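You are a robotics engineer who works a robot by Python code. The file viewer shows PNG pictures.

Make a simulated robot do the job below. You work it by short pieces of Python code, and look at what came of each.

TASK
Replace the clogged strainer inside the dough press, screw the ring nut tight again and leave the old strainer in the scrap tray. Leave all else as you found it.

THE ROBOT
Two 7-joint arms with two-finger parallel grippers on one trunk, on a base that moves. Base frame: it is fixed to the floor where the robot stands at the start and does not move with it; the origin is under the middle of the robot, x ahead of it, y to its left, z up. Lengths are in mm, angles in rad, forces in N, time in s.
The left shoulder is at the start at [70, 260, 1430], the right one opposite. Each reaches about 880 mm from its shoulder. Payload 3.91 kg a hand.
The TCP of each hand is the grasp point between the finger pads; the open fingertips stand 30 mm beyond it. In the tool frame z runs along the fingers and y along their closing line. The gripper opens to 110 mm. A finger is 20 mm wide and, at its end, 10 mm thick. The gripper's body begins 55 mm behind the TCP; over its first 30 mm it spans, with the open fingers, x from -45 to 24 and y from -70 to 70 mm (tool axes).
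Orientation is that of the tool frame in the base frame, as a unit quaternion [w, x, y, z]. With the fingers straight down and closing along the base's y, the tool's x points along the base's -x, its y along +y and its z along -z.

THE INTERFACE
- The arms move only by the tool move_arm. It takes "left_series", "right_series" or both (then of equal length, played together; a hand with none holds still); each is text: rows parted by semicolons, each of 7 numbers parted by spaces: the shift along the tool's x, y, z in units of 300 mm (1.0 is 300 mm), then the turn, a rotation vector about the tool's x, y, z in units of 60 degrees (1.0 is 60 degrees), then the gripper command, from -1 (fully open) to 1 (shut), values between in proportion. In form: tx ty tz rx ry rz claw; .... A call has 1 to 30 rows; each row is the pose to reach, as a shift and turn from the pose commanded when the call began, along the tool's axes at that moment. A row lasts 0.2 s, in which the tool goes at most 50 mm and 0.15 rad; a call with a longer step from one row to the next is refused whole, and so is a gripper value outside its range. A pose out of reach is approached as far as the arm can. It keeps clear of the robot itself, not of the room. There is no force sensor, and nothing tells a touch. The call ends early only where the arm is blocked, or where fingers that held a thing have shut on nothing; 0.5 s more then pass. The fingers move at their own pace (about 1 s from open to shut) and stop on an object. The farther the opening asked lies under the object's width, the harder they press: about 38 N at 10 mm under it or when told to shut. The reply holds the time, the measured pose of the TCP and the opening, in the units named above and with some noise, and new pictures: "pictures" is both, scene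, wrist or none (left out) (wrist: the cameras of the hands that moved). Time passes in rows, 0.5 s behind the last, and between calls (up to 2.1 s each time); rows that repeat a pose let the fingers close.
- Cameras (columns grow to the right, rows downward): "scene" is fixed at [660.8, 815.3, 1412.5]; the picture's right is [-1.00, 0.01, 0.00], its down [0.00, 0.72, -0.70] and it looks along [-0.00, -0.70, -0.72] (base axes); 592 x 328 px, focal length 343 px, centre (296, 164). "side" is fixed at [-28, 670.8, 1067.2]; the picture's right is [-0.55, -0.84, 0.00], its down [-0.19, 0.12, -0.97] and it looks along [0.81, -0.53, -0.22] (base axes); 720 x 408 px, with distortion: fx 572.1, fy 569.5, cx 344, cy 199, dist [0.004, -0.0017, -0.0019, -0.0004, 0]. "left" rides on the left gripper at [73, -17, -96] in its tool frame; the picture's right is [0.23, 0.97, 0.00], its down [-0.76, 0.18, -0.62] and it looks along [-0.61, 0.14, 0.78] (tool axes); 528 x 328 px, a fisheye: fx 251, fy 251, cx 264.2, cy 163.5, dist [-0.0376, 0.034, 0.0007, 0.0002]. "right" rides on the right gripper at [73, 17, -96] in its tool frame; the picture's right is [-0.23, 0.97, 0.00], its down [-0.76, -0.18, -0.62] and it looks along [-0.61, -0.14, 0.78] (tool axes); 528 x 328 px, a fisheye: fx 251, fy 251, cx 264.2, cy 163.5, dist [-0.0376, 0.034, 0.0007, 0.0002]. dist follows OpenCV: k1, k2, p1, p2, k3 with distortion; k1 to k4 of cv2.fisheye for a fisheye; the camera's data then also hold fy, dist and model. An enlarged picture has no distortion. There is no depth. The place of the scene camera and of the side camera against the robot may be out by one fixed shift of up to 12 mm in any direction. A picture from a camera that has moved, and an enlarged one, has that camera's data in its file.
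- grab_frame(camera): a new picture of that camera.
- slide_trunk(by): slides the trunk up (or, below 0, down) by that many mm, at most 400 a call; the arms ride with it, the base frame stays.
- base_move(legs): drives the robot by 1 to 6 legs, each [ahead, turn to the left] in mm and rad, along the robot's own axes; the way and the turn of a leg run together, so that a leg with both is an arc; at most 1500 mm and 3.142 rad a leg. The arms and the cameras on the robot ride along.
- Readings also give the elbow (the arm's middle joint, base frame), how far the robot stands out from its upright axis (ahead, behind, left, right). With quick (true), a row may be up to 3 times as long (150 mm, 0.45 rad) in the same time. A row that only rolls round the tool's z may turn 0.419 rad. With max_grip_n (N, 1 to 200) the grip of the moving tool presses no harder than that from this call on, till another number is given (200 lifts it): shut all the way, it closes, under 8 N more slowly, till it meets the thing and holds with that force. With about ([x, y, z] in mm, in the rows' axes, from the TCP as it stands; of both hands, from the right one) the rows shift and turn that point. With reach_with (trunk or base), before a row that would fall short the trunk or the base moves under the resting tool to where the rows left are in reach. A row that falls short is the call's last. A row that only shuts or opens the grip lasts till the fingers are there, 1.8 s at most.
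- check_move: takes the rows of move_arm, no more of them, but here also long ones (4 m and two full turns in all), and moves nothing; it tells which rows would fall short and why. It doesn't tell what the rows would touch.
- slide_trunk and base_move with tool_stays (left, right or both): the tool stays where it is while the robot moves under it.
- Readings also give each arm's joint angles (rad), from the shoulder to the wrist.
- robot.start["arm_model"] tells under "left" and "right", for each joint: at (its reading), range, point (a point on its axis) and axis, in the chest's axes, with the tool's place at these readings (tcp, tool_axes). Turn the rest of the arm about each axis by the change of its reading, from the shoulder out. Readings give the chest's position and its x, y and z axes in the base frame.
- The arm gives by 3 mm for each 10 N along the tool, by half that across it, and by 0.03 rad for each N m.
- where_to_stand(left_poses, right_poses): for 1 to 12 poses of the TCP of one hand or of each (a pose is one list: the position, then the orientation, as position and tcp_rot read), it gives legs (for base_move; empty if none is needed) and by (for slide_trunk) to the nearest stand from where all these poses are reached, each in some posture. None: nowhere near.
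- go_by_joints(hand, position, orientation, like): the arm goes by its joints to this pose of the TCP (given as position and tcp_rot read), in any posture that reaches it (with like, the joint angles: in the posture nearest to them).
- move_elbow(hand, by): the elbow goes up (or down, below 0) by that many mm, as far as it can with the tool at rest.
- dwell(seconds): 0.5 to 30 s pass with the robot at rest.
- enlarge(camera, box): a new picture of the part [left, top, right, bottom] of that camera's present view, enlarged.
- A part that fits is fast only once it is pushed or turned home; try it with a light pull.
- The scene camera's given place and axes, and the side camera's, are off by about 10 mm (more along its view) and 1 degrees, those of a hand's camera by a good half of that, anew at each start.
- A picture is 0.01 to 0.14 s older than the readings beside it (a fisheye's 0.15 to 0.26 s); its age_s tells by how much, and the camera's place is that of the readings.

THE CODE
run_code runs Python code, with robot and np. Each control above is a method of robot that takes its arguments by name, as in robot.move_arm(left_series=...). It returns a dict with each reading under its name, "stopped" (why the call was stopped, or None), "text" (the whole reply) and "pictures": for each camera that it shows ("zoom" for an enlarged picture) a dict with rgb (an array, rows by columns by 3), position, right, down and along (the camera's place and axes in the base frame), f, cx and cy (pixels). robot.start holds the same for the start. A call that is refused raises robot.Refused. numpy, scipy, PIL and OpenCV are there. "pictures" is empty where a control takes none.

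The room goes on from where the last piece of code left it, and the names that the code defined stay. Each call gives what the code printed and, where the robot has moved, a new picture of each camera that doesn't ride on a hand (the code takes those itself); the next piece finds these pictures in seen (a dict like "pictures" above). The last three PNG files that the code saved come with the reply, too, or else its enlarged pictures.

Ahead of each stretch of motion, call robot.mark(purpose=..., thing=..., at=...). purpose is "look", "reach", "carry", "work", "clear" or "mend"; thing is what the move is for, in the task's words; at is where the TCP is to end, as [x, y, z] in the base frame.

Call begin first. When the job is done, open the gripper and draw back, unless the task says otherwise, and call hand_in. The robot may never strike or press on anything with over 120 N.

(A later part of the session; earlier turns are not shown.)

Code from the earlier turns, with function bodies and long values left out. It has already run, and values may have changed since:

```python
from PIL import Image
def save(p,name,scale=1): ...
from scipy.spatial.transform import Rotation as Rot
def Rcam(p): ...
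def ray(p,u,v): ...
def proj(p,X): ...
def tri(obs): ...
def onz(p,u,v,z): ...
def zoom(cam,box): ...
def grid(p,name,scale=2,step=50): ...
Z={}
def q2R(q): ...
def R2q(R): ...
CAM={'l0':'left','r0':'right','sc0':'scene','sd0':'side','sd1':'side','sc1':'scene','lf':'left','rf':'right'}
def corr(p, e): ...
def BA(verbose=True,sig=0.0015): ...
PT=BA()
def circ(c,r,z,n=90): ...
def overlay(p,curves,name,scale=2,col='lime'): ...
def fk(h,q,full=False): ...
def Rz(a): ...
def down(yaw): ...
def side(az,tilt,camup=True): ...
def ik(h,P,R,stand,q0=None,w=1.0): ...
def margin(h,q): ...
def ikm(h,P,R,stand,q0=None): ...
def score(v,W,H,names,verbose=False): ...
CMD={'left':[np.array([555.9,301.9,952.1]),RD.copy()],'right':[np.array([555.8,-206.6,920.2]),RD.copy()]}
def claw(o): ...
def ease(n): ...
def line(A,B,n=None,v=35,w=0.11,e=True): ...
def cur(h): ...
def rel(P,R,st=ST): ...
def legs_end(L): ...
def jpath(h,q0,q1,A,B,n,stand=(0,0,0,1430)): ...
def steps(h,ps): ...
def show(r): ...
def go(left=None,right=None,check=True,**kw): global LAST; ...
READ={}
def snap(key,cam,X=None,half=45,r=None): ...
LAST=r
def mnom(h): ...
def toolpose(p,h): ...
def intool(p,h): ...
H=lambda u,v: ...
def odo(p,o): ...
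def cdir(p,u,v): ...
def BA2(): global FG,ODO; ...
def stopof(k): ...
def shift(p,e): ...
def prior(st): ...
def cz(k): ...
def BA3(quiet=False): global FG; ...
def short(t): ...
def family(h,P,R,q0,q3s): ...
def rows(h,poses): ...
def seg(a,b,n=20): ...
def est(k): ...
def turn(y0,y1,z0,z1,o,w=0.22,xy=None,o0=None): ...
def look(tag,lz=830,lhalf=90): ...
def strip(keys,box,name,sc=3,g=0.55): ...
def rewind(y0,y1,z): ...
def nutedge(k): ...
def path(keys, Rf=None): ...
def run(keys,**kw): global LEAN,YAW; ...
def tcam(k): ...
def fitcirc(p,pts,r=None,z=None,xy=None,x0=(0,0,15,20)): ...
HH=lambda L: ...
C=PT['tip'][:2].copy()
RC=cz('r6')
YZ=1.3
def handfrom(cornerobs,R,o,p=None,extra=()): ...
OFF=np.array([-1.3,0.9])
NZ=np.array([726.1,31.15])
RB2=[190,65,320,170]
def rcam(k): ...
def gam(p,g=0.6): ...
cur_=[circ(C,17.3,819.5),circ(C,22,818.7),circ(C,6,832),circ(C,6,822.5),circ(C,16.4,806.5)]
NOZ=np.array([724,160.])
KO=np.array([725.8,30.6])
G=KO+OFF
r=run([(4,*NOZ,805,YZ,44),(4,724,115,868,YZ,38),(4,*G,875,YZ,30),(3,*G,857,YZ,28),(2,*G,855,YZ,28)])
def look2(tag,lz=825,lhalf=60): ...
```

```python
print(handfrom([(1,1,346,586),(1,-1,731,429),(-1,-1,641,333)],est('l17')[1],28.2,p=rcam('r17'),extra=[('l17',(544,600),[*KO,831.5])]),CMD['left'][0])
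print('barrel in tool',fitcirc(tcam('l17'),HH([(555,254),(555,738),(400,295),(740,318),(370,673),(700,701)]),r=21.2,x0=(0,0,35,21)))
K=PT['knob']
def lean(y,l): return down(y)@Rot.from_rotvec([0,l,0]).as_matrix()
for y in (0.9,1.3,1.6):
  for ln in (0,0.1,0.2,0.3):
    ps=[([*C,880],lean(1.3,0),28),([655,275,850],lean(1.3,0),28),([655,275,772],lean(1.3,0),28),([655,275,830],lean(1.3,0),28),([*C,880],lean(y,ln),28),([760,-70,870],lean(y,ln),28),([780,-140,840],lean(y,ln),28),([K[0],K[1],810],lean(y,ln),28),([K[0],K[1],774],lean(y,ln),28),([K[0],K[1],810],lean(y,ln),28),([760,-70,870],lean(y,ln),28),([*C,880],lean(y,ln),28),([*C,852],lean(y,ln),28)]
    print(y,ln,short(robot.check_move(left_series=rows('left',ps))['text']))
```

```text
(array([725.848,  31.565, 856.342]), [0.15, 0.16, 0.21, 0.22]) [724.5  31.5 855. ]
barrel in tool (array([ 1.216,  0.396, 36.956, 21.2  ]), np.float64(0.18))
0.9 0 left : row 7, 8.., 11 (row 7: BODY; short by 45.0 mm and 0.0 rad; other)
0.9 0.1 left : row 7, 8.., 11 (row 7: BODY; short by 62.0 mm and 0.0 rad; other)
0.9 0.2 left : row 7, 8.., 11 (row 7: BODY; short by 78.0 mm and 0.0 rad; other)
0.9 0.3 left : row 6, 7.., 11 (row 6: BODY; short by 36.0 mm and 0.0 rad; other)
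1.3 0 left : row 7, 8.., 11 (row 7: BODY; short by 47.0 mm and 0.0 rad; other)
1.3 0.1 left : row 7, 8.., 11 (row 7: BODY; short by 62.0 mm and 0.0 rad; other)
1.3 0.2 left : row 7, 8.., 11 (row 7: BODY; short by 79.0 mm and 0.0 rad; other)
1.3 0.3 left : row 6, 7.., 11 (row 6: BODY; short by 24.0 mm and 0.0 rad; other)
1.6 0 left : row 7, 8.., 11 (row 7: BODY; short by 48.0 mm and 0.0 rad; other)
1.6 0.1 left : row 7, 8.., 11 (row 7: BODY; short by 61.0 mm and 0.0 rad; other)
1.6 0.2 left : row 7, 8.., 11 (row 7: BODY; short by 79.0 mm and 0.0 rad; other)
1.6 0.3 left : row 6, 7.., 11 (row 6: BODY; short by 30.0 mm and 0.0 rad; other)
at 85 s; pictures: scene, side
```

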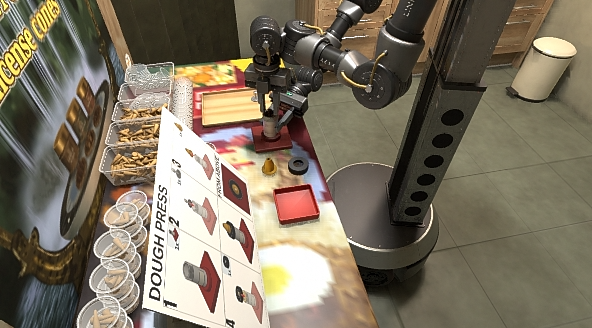

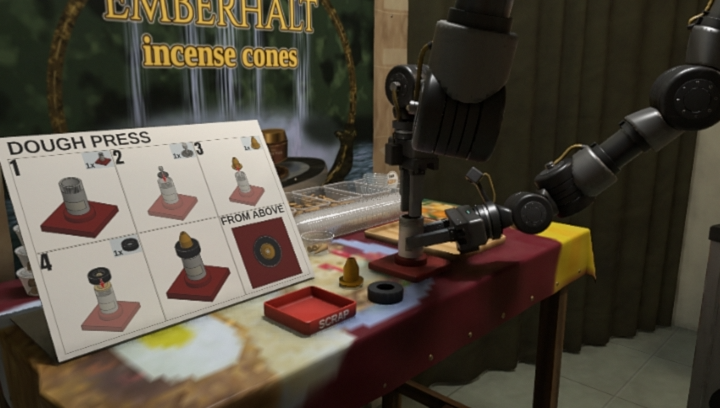

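```python
for y in (0.6,1.3,2.0,2.6):
  for ln in (0,0.15,0.3):
    ps=[([*C,880],lean(1.3,0),28),([655,275,850],lean(1.3,0),28),([655,275,772],lean(1.3,0),28),([655,275,830],lean(1.3,0),28),([*C,880],lean(y,ln),28),([800,-20,870],lean(y,ln),28),([820,-80,830],lean(y,ln),28),([815,-140,805],lean(y,ln),28),([K[0],K[1],795],lean(y,ln),28),([K[0],K[1],774],lean(y,ln),28)]
    print(y,ln,short(robot.check_move(left_series=rows('left',ps))['text']))
Pt,Rt=est('r17')
for nm,v in (('cam',[85,20,-112]),('corner+',[24,63,-55]),('corner+b',[24,63,-100]),('corner-',[24,-63,-55]),('wrist',[0,0,-190])): print(nm,(Pt+Rt@v).round())
```

```text
0.6 0 left : row 8 (row 8: BODY; short by 10.0 mm and 0.0 rad; other)
0.6 0.15 left : row 7, 8.., 10 (row 7: BODY; short by 49.0 mm and 0.0 rad; the last pose is in reach with the trunk moved by -50.0 mm)
0.6 0.3 left : row 5, 6.., 10 (row 5: joint 6 at its end (1 is at the shoulder); short by 32.0 mm and 0.087 rad; the last pose is in reach with the trunk moved by -100.0 mm)
1.3 0 left : row 8 (row 8: BODY; short by 12.0 mm and 0.0 rad; other)
1.3 0.15 left : row 7, 8.., 10 (row 7: BODY; short by 60.0 mm and 0.0 rad; other)
1.3 0.3 left : row 6, 7.., 10 (row 6: BODY; short by 11.0 mm and 0.0 rad; other)
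2.0 0 left : row 8, 9, 10 (row 8: BODY; short by 34.0 mm and 0.0 rad; the last pose is in reach with the trunk moved by -50.0 mm)
2.0 0.15 left : row 7, 8.., 10 (row 7: BODY; short by 63.0 mm and 0.0 rad; other)
2.0 0.3 left : row 6, 7.., 10 (row 6: BODY; short by 33.0 mm and 0.0 rad; other)
2.6 0 left : row 7, 8.., 10 (row 7: BODY; short by 12.0 mm and 0.0 rad; the last pose is in reach with the trunk moved by -50.0 mm)
2.6 0.15 left : row 8, 9, 10 (row 8: BODY; short by 65.0 mm and 0.0 rad; other)
2.6 0.3 left : row 7, 8.., 10 (row 7: BODY; short by 33.0 mm and 0.0 rad; other)
cam [683. -73. 891.]
corner+ [742. -61. 819.]
corner+b [718. -98. 829.]
corner- [636.   7. 819.]
wrist [ 615. -142.  825.]
at 85 s; pictures: scene, side
```

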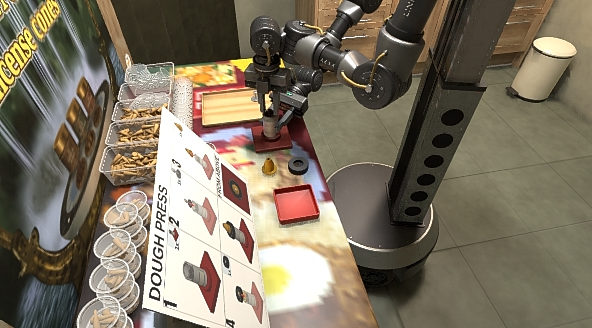

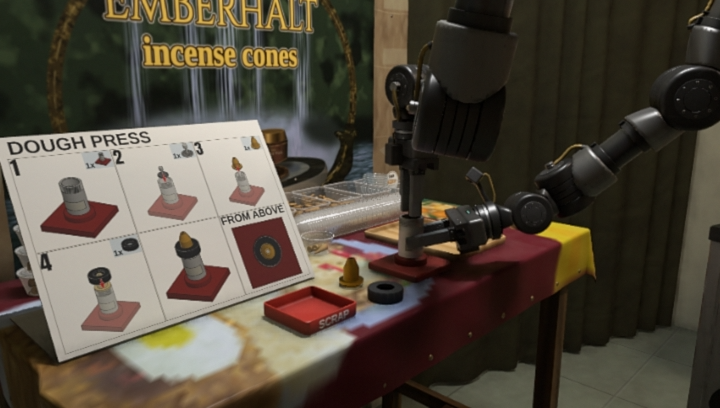

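```python
G=np.array([724.3,30.6])
r=run([(2,*G,852,YZ,26),(1,*G,852,YZ,26),(1,*G,852,YZ,0)])
look2('18')
assert 9<r['left_opening']<14
robot.mark(purpose='carry',thing='old strainer',at=[650,281,771])
r=run([(5,*G,879,YZ,0),(4,700,120,872,YZ,0),(5,650,281,810,YZ,0),(4,650,281,775,YZ,0),(1,650,281,774,YZ,0)])
snap('l19','left',[650,281,735],80); save(gam(Z['l19'],.8),'a.png',2)
Z['sd19']=zoom('side',[250,260,370,345]);CAM['sd19']='side'; save(gam(Z['sd19']),'c.png',2)
Z['r19']=zoom('right',[160,20,330,165]);CAM['r19']='right';READ['r19']=LAST; save(gam(Z['r19']),'b.png',2)
```

```text
steps (np.float64(1.569235482647529), 0.0)
t 86.2 stopped None chest [307.1, -103.8, 1389.2] base [307.3, -101.5, -0.086]
left [725.9  30.  851.9] err [ 1.6 -0.6 -0.1] rot err [-0.004  0.002  0.003] open 10.6 q [0.117, 0.126, -0.614, 1.71, 0.813, -1.806, 1.197]
right [715.9  14.1 783.9] err [ 1.2 -0.6 -1.2] rot err [ 0.001 -0.    -0.   ] open 43.3 q [0.18, -0.134, -0.775, 0.738, -0.323, 0.374, 2.985]
l18 est-cmd [ 1.393 -0.434 -0.592]
r18 est-cmd [ 0.576 -0.721 -1.438]
steps (np.float64(45.94422188933142), 0.0)
t 90.2 stopped None chest [308.0, -102.7, 1390.5] base [307.2, -101.5, -0.086]
left [649.5 280.4 775.5] err [-0.5 -0.6  1.5] rot err [-0.004  0.002  0.003] open 10.6 q [-0.054, -0.082, 0.435, 1.607, 0.855, -1.504, 0.098]
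right [715.9  14.1 783.9] err [ 1.2 -0.6 -1.2] rot err [ 0.001 -0.    -0.   ] open 43.3 q [0.182, -0.136, -0.777, 0.73, -0.323, 0.379, 2.985]
at 90 s; pictures: scene, side, a.png, c.png, b.png
```

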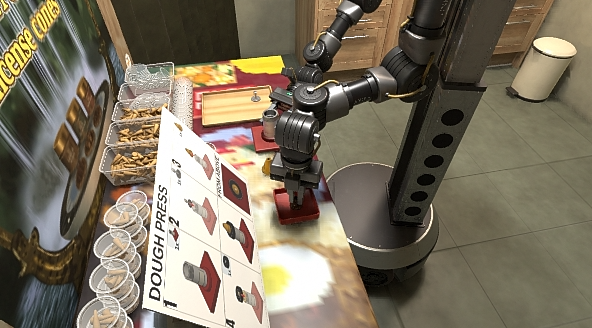

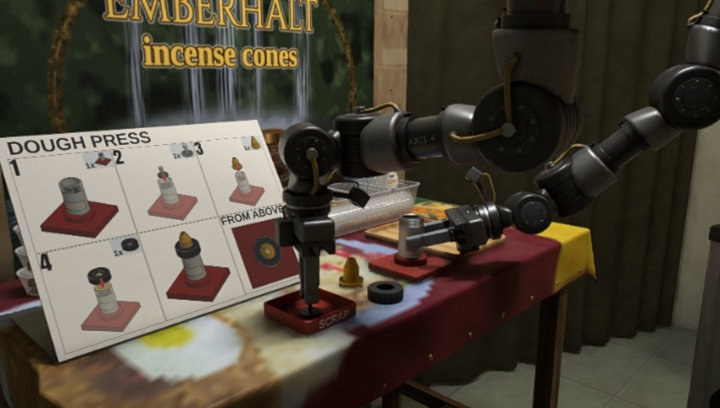

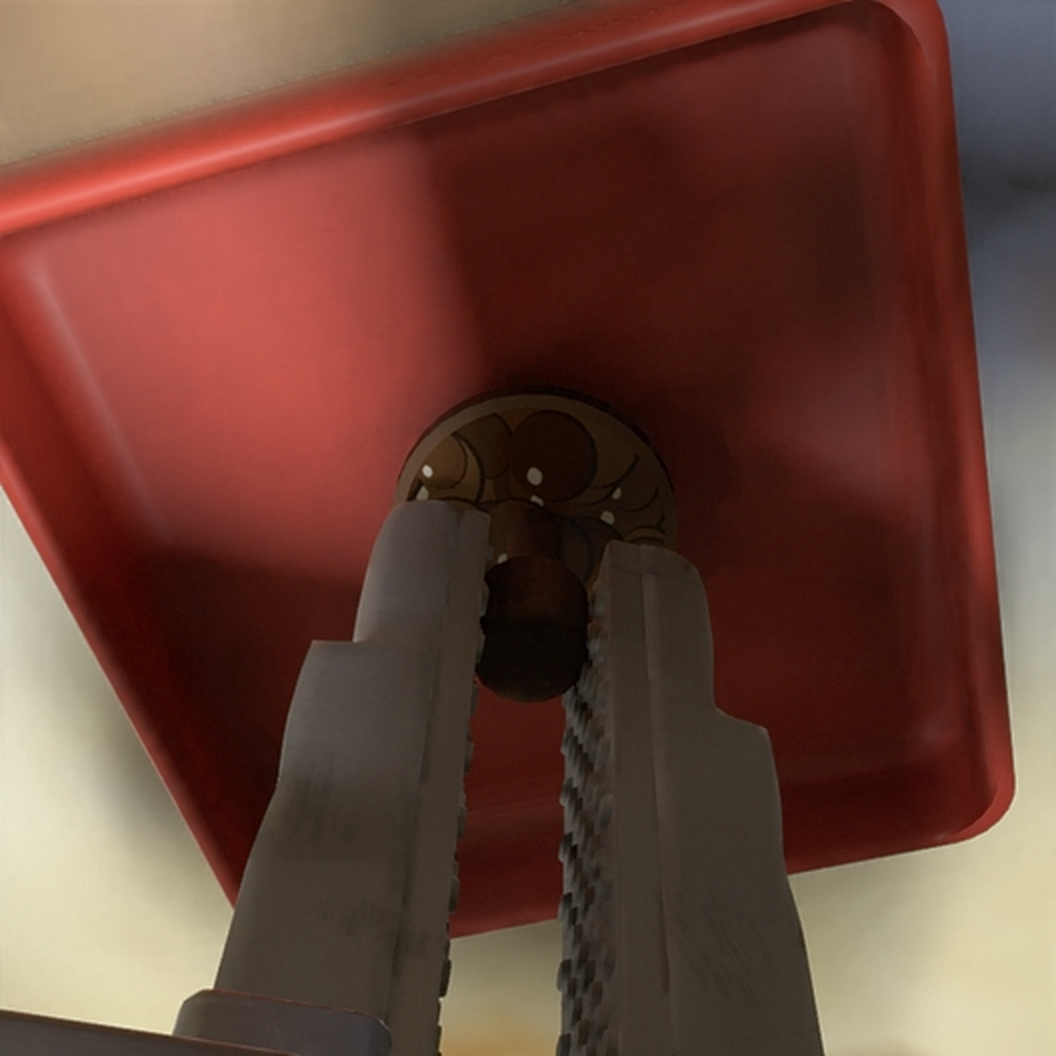

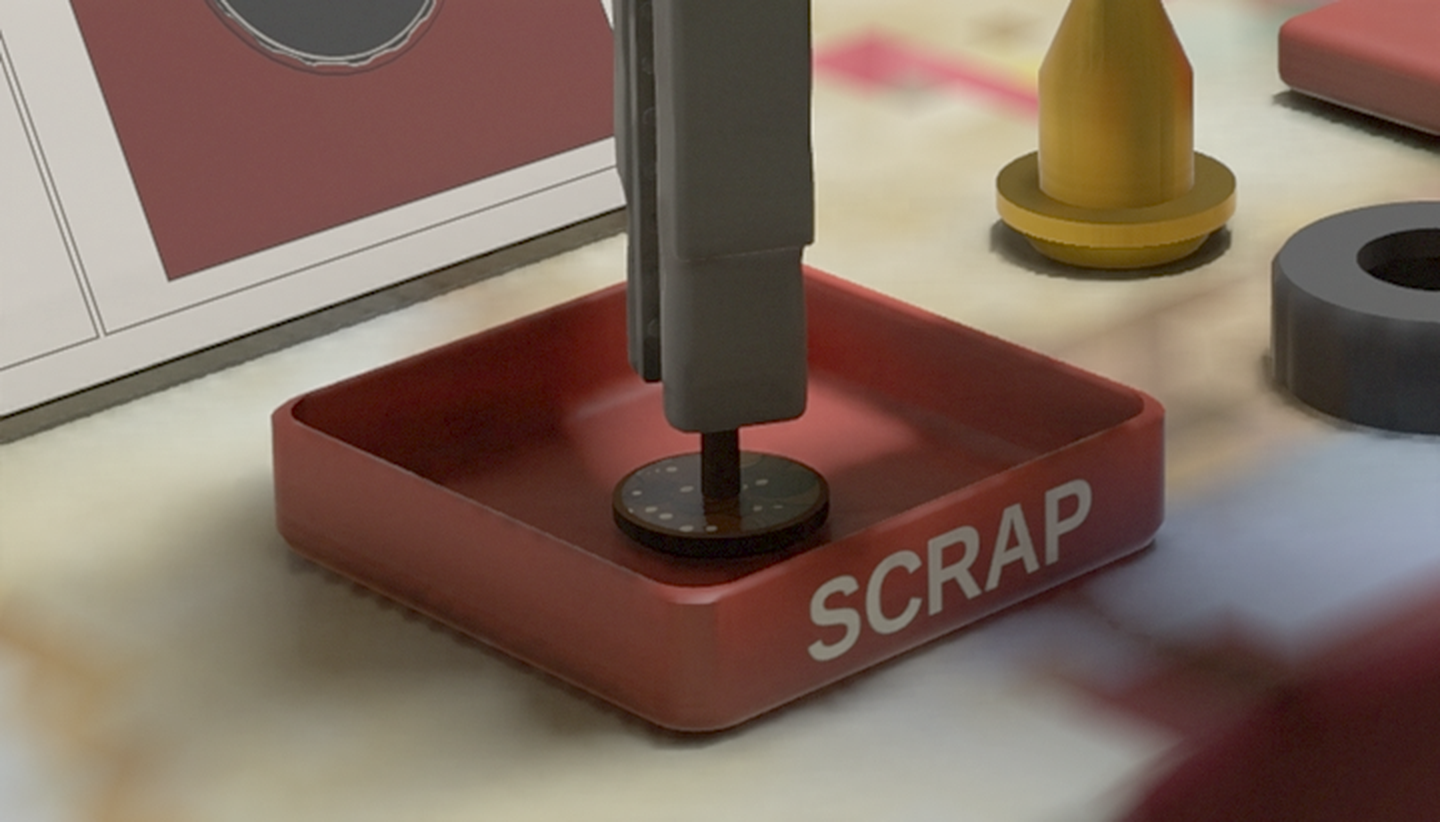

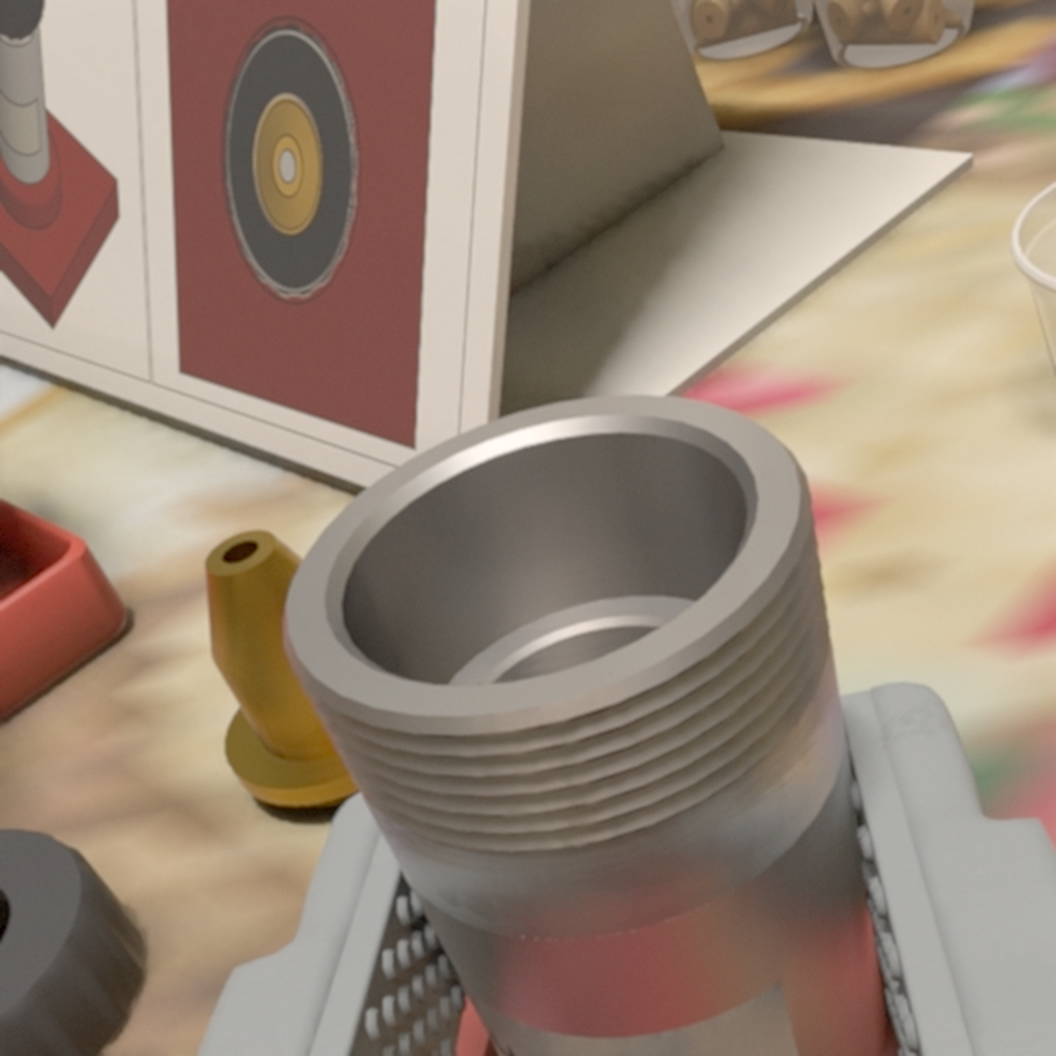

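```python
r=run([(2,650,281,770.3,YZ,0),(1,650,281,770.3,YZ,0),(1,650,281,770.3,YZ,30)])
Z['sd20']=zoom('side',[250,260,370,345]);CAM['sd20']='side'; save(gam(Z['sd20']),'c.png',2)
for y in (1.3,0.8,0.4,0,-0.5):
  for via in ((790,-50,855),(800,-50,835),(775,-60,870)):
    keys=[(3,650,281,810,YZ,30),(6,745,90,868,1.1,30),(6,*via,(1.1+y)/2+.1,30),(6,K[0],K[1],810,y,30),(3,K[0],K[1],774,y,30)]
    ps=path(keys); print(y,via,np.round(steps('left',ps),2),short(robot.check_move(left_series=rows('left',ps))['text']))
```

```text
steps (np.float64(1.8500000000001364), 0.0)
t 91.4 stopped None chest [307.8, -102.8, 1390.3] base [307.3, -101.5, -0.086]
left [650.1 280.8 768.5] err [ 0.1 -0.2 -1.8] rot err [-0.004  0.002  0.003] open 29.9 q [-0.044, -0.094, 0.457, 1.593, 0.841, -1.485, 0.089]
right [715.9  14.  783.9] err [ 1.2 -0.7 -1.2] rot err [ 0.001 -0.    -0.   ] open 43.3 q [0.183, -0.136, -0.777, 0.728, -0.323, 0.379, 2.985]
1.3 (790, -50, 855) [48.53  0.05] left : row 17, 18.., 24 (row 17: BODY; short by 19.0 mm and 0.0 rad; other)
1.3 (800, -50, 835) [48.44  0.05] left : row 18 (row 18: BODY; short by 15.0 mm and 0.0 rad; other)
1.3 (775, -60, 870) [48.54  0.05] left : row 17, 18.., 24 (row 17: BODY; short by 16.0 mm and 0.0 rad; other)
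0.8 (790, -50, 855) [48.53  0.06] left : row 17, 18.., 24 (row 17: BODY; short by 28.0 mm and 0.052 rad; other)
0.8 (800, -50, 835) [48.44  0.06] left : row 19 (row 19: BODY; short by 23.0 mm and 0.052 rad; other)
0.8 (775, -60, 870) [48.54  0.06] left : row 17, 18.., 24 (row 17: BODY; short by 15.0 mm and 0.035 rad; other)
0.4 (790, -50, 855) [48.53  0.1 ] left : row 17, 18.., 24 (row 17: BODY; short by 26.0 mm and 0.087 rad; the last pose is in reach with the trunk moved by -50.0 mm)
0.4 (800, -50, 835) [48.44  0.1 ] every row is in reach
0.4 (775, -60, 870) [48.54  0.1 ] left : row 17, 18.., 24 (row 17: BODY; short by 14.0 mm and 0.052 rad; the last pose is in reach with the trunk moved by -50.0 mm)
0 (790, -50, 855) [48.53  0.14] left : row 17, 18.., 24 (row 17: BODY; short by 24.0 mm and 0.122 rad; the last pose is in reach with the trunk moved by -50.0 mm)
0 (800, -50, 835) [48.44  0.14] every row is in reach
0 (775, -60, 870) [48.54  0.14] left : row 17, 18.., 24 (row 17: BODY; short by 14.0 mm and 0.07 rad; the last pose is in reach with the trunk moved by -50.0 mm)
-0.5 (790, -50, 855) [48.53  0.2 ] left : row 17, 18.., 24 (row 17: BODY; short by 20.0 mm and 0.14 rad; the last pose is in reach with the trunk moved by -50.0 mm)
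-0.5 (800, -50, 835) [48.44  0.2 ] every row is in reach
-0.5 (775, -60, 870) [48.54  0.2 ] left : row 17, 18.., 24 (row 17: BODY; short by 11.0 mm and 0.087 rad; the last pose is in reach with the trunk moved by -50.0 mm)
at 91 s; pictures: scene, side, c.png
```

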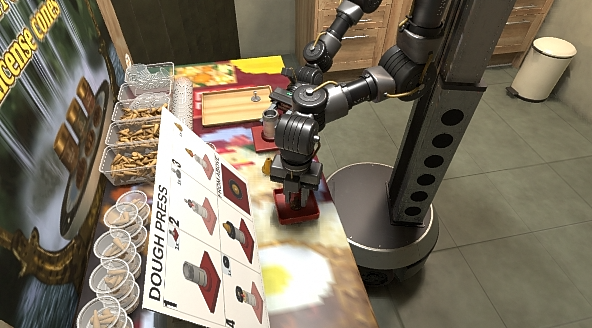

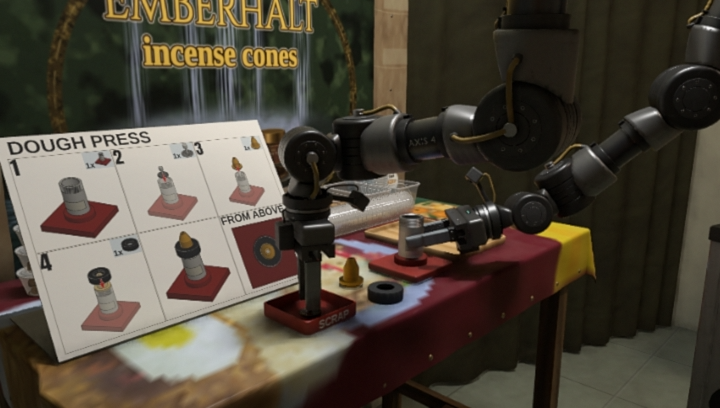

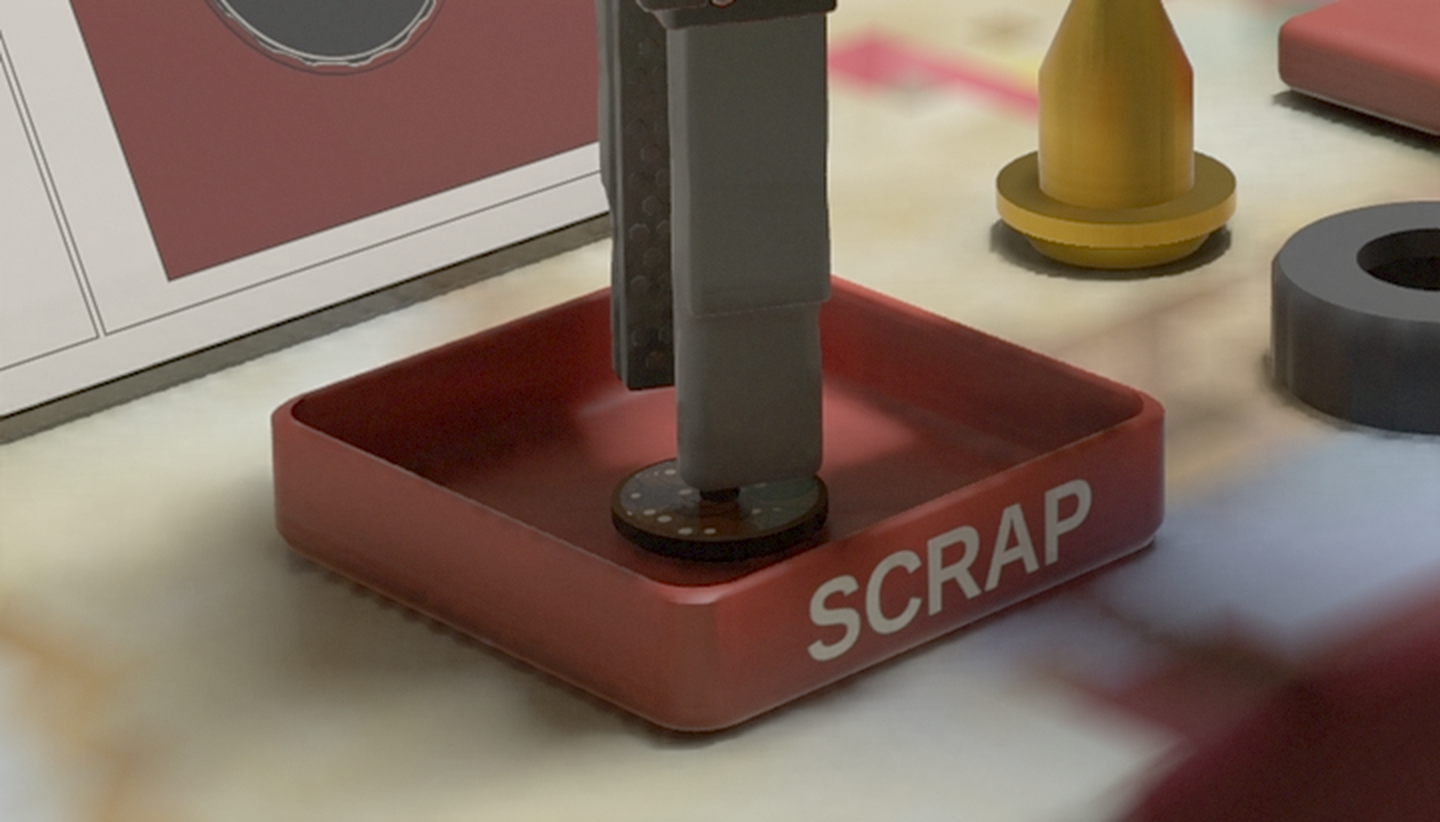

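```python
YS=0.3
keys=[(3,650,281,808,YZ,30),(7,755,85,862,1.1,30),(5,805,-50,825,0.75,30),(6,K[0],K[1],797,YS,30),(3,K[0],K[1],785,YS,30),(1,K[0],K[1],784.5,YS,30)]
print([p[0].round().tolist() for p in path(keys)])
robot.mark(purpose='reach',thing='new strainer',at=[791,-173,774])
r=run(keys)
snap('l21','left',[K[0],K[1],740],55); save(gam(Z['l21'],.8),'a.png',2)
snap('sc21','scene',[K[0],K[1],750],40); save(gam(Z['sc21'],.8),'b.png',2)
snap('sd21','side',[K[0],K[1],820],120); save(gam(Z['sd21'],.7),'c.png',2)
```

```text
[[650.0, 281.0, 778.0], [650.0, 281.0, 794.0], [650.0, 281.0, 808.0], [654.0, 274.0, 818.0], [666.0, 253.0, 829.0], [683.0, 224.0, 839.0], [702.0, 189.0, 848.0], [722.0, 152.0, 855.0], [740.0, 116.0, 860.0], [755.0, 85.0, 862.0], [768.0, 57.0, 859.0], [781.0, 29.0, 852.0], [793.0, 1.0, 842.0], [802.0, -25.0, 833.0], [805.0, -50.0, 825.0], [804.0, -75.0, 820.0], [801.0, -103.0, 815.0], [798.0, -129.0, 810.0], [794.0, -151.0, 805.0], [792.0, -167.0, 801.0], [791.0, -173.0, 797.0], [791.0, -173.0, 792.0], [791.0, -173.0, 788.0], [791.0, -173.0, 785.0], [791.0, -173.0, 784.0]]
steps (np.float64(42.84725878525769), 0.0982863604732082)
t 97.9 stopped None chest [308.2, -102.7, 1390.0] base [307.2, -101.5, -0.086]
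left [ 793.3 -173.9  783.7] err [ 2.6 -1.1 -0.8] rot err [0.003 0.005 0.003] open 29.9 q [0.574, -0.22, -0.667, 0.696, -0.602, -1.225, 1.635]
right [715.9  14.1 783.9] err [ 1.2 -0.6 -1.2] rot err [-0.     0.001 -0.003] open 43.3 q [0.18, -0.134, -0.777, 0.737, -0.323, 0.374, 2.985]
at 98 s; pictures: scene, side, a.png, b.png, c.png
```

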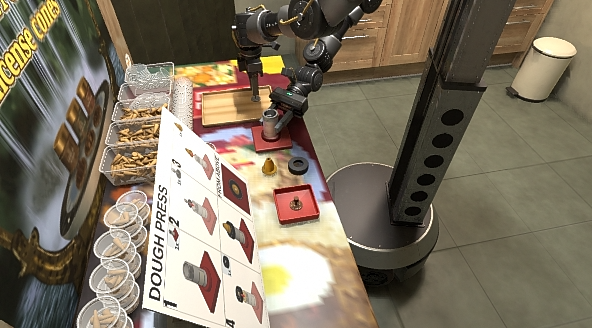

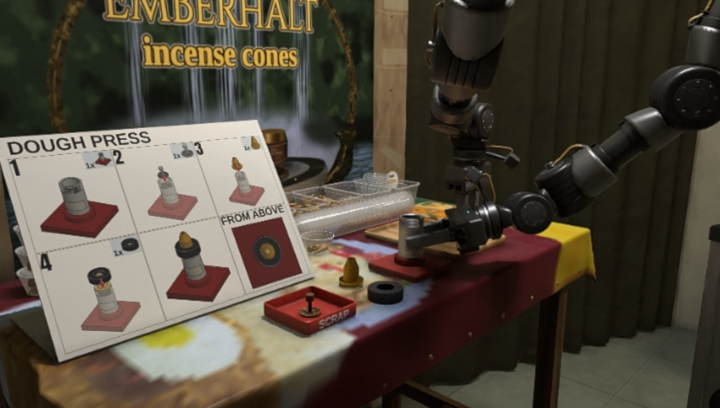

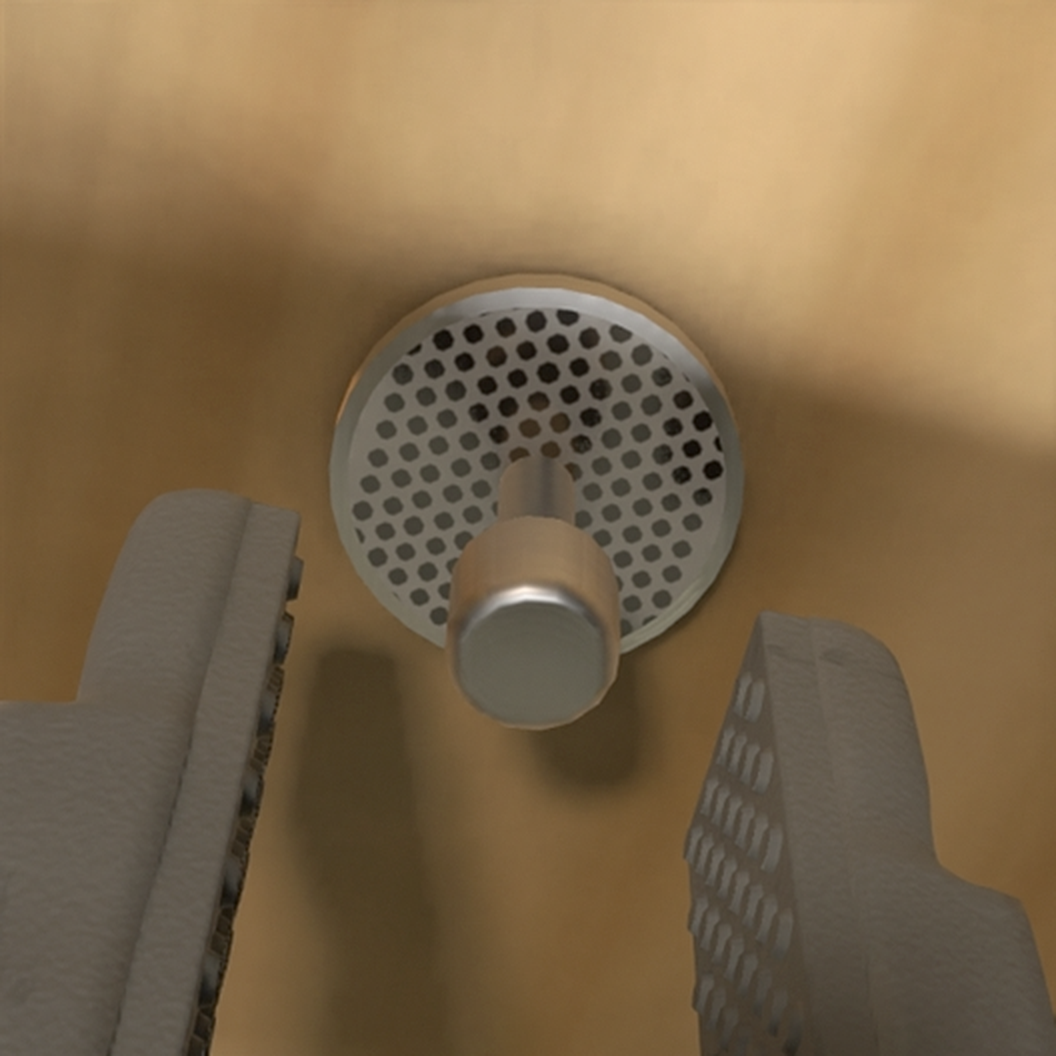

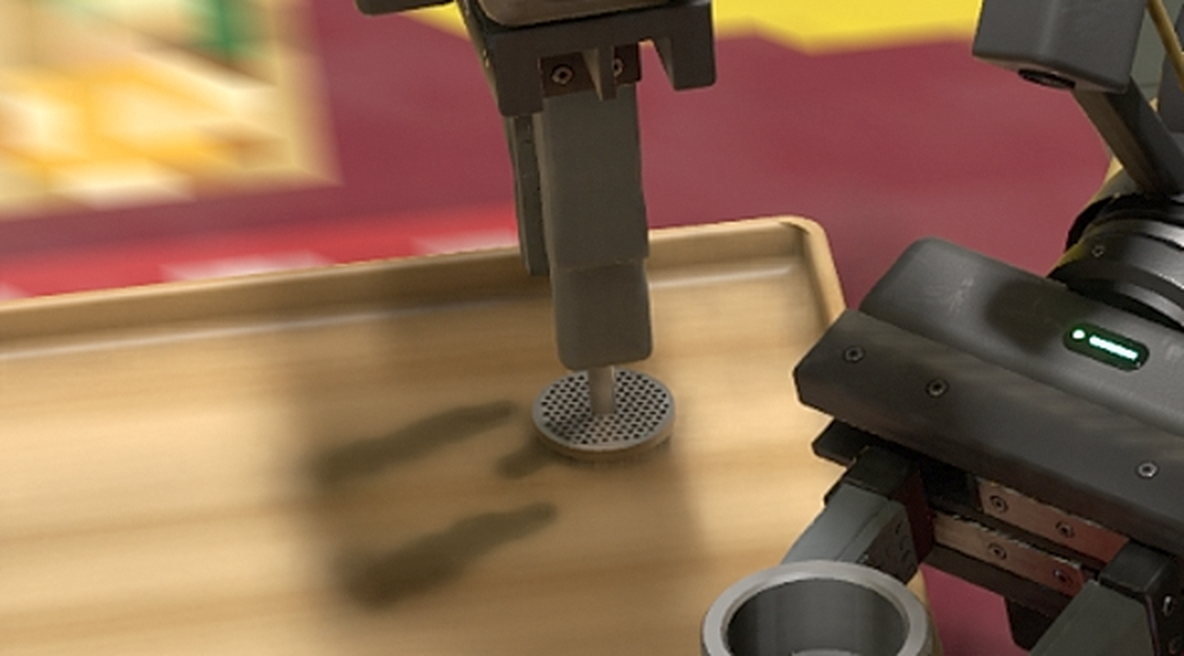

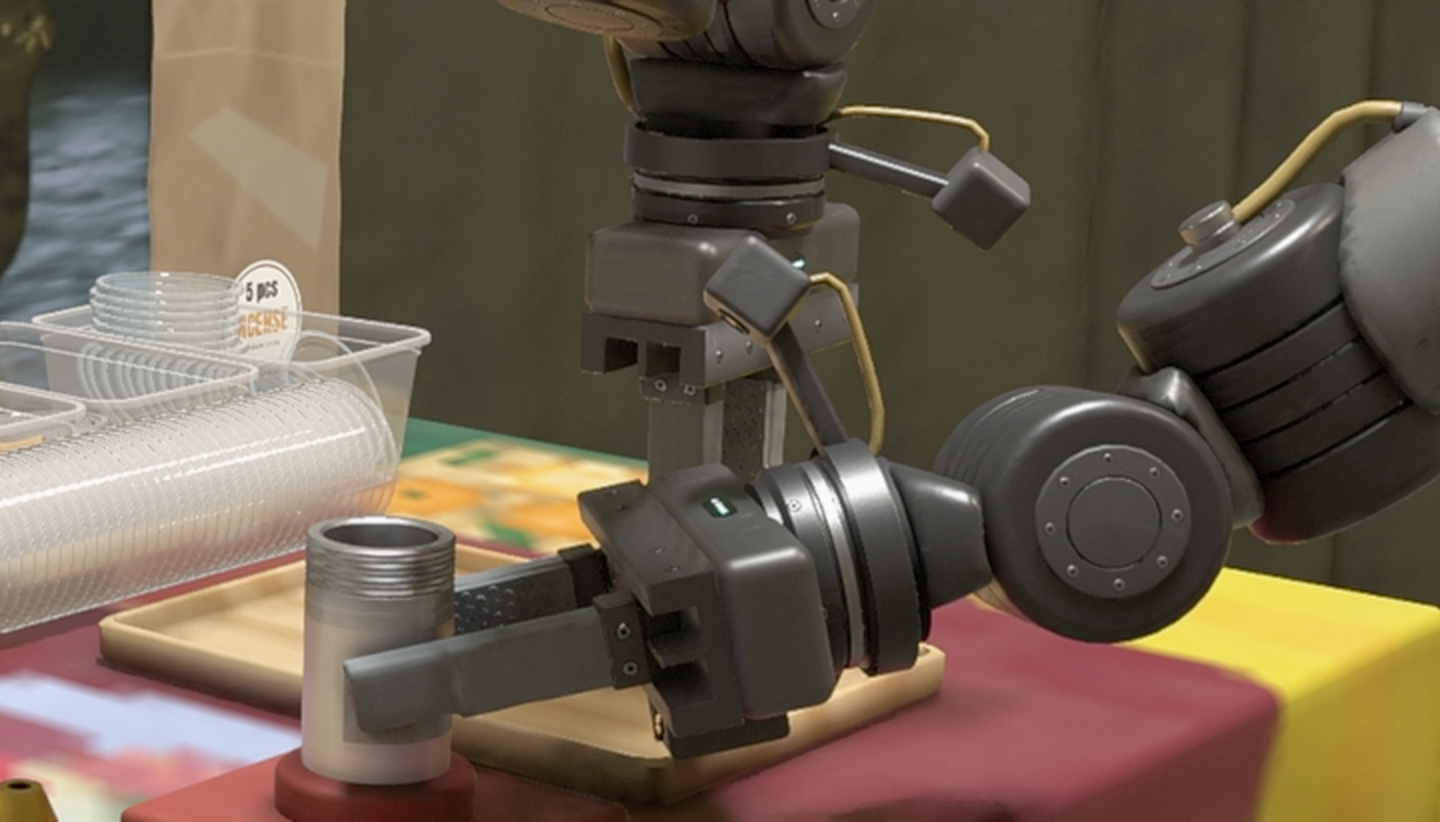

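```python
dp=HH([(540,288),(330,470),(744,480),(375,590),(443,648),(622,652),(700,592)])
print('disc in tool',fitcirc(tcam('l21'),dp,z=784.6-727.1),fitcirc(tcam('l21'),dp,r=16.5,x0=(0,0,57,16)))
print('knob',onz(tcam('l21'),*H(532,663),784.6-753.3),onz(tcam('l21'),*H(532,663),784.6-752.3))
print('old: disc',fitcirc(tcam('l19'),HH([(535,394),(397,495),(679,530),(440,427),(640,440)]),r=16.5,x0=(0,0,47,16)), 'knob',onz(tcam('l19'),*H(531,657),20.5))
print(est('l21')[0])
Image.fromarray(np.hstack([gam(Z['l18'])['rgb'],gam(Z['r18'])['rgb']])).resize((1584,792),Image.LANCZOS).save('a.png')
```

```text
disc in tool (array([ 1.531,  1.446, 57.5  , 16.212]), np.float64(0.19)) (array([ 0.17 ,  1.697, 60.353, 16.5  ]), np.float64(0.2))
knob [ 1.058  1.654 31.3  ] [ 0.485  1.761 32.3  ]
old: disc (array([-0.779,  0.247, 48.178, 16.5  ]), np.float64(0.18)) knob [-0.304  0.315 20.5  ]
[ 793.465 -173.617  783.459]
at 98 s; pictures: a.png
```

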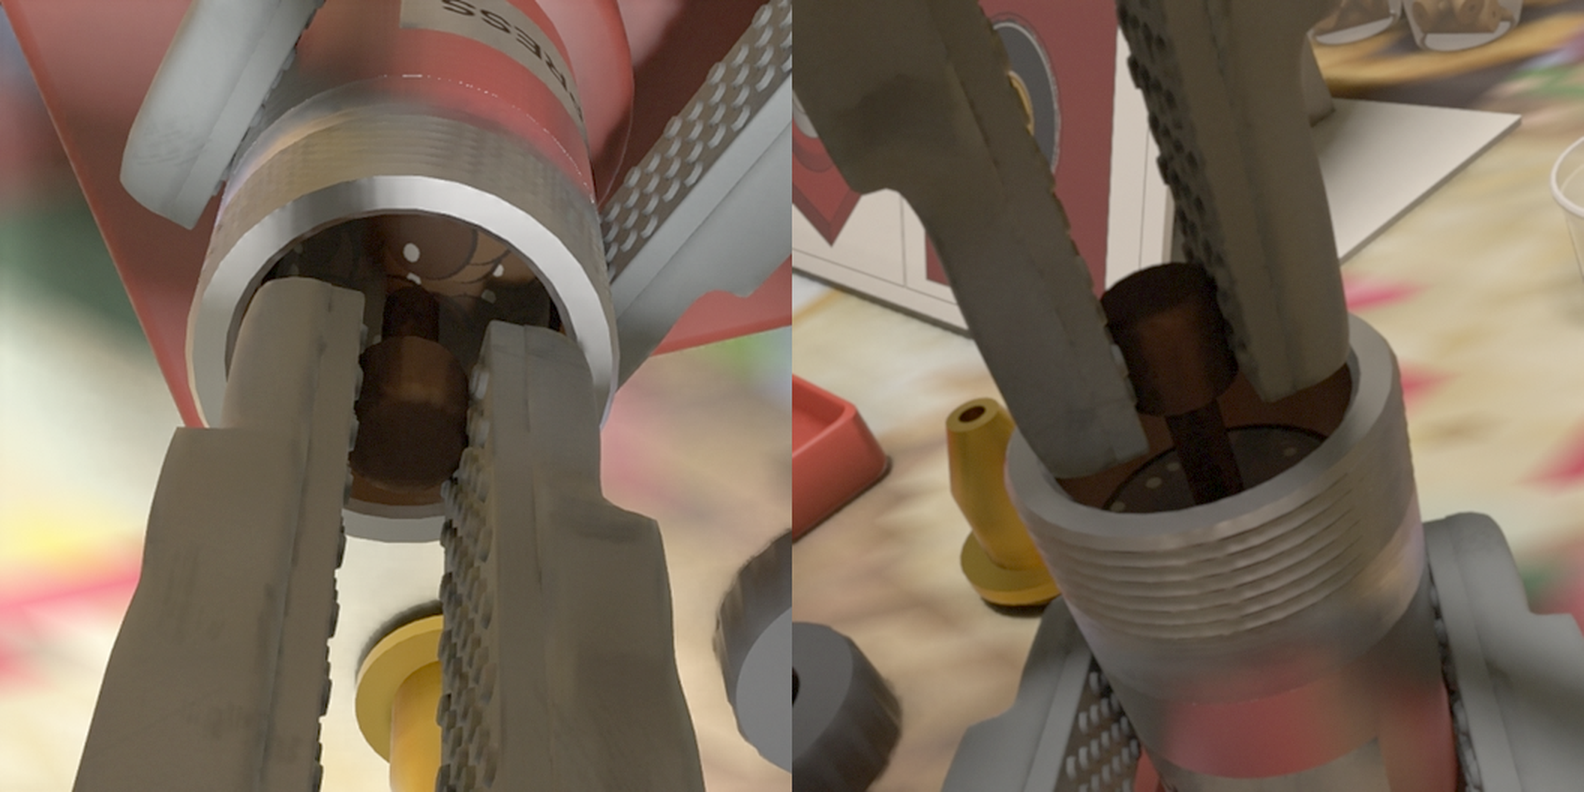

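```python
GS=K[:2]+[-1.3,1.3]
r=run([(3,*GS,774,YS,26),(1,*GS,774,YS,26),(1,*GS,774,YS,0)])
snap('l22','left',[K[0],K[1],740],55)
assert 9<r['left_opening']<13
robot.mark(purpose='carry',thing='new strainer',at=[725.5,30.6,852])
G=np.array([724.4,31.2])
keys=[(3,*GS,797,YS,0),(6,805,-55,830,0.75,0),(4,765,8,881,1.15,0),(4,*G,881,YZ,0),(3,*G,873.3,YZ,0),(1,*G,873,YZ,0)]
print([p[0].round().tolist() for p in path(keys)])
r=run(keys)
look2('23',830,55)
```

```text
steps (np.float64(5.132466123103209), 0.0)
t 99.6 stopped None chest [308.1, -102.6, 1390.0] base [307.3, -101.5, -0.086]
left [ 789.7 -171.   773.7] err [ 0.3  0.5 -0.3] rot err [0.001 0.004 0.003] open 10.8 q [0.576, -0.222, -0.688, 0.651, -0.567, -1.182, 1.613]
right [715.9  14.1 783.9] err [ 1.2 -0.6 -1.2] rot err [ 0.001 -0.    -0.   ] open 43.3 q [0.18, -0.134, -0.777, 0.737, -0.323, 0.374, 2.985]
[[789.0, -172.0, 779.0], [789.0, -172.0, 788.0], [789.0, -172.0, 797.0], [791.0, -165.0, 803.0], [793.0, -149.0, 808.0], [797.0, -126.0, 812.0], [801.0, -101.0, 817.0], [804.0, -76.0, 823.0], [805.0, -55.0, 830.0], [801.0, -37.0, 842.0], [790.0, -19.0, 859.0], [777.0, -3.0, 875.0], [765.0, 8.0, 881.0], [753.0, 16.0, 881.0], [740.0, 24.0, 881.0], [729.0, 29.0, 881.0], [724.0, 31.0, 881.0], [724.0, 31.0, 879.0], [724.0, 31.0, 876.0], [724.0, 31.0, 873.0], [724.0, 31.0, 873.0]]
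steps (np.float64(26.908671985396474), 0.11504589160839176)
t 102.5 stopped None chest [308.6, -102.8, 1390.0] base [307.3, -101.5, -0.086]
left [786.3 -14.9 866.3] err [ 61.9 -46.1  -6.7] rot err [ 0.     0.    -0.294] open 10.8 q [0.215, -0.152, -0.054, 1.515, -0.684, -1.787, 1.852]
right [715.9  14.1 783.9] err [ 1.2 -0.6 -1.2] rot err [ 0.001 -0.    -0.   ] open 43.3 q [0.18, -0.134, -0.777, 0.737, -0.325, 0.375, 2.985]
l23 est-cmd [ 61.528 -45.122  -7.027]
r23 est-cmd [ 0.575 -0.717 -1.445]
at 103 s; pictures: scene, side, a.png, b.png, c.png
```

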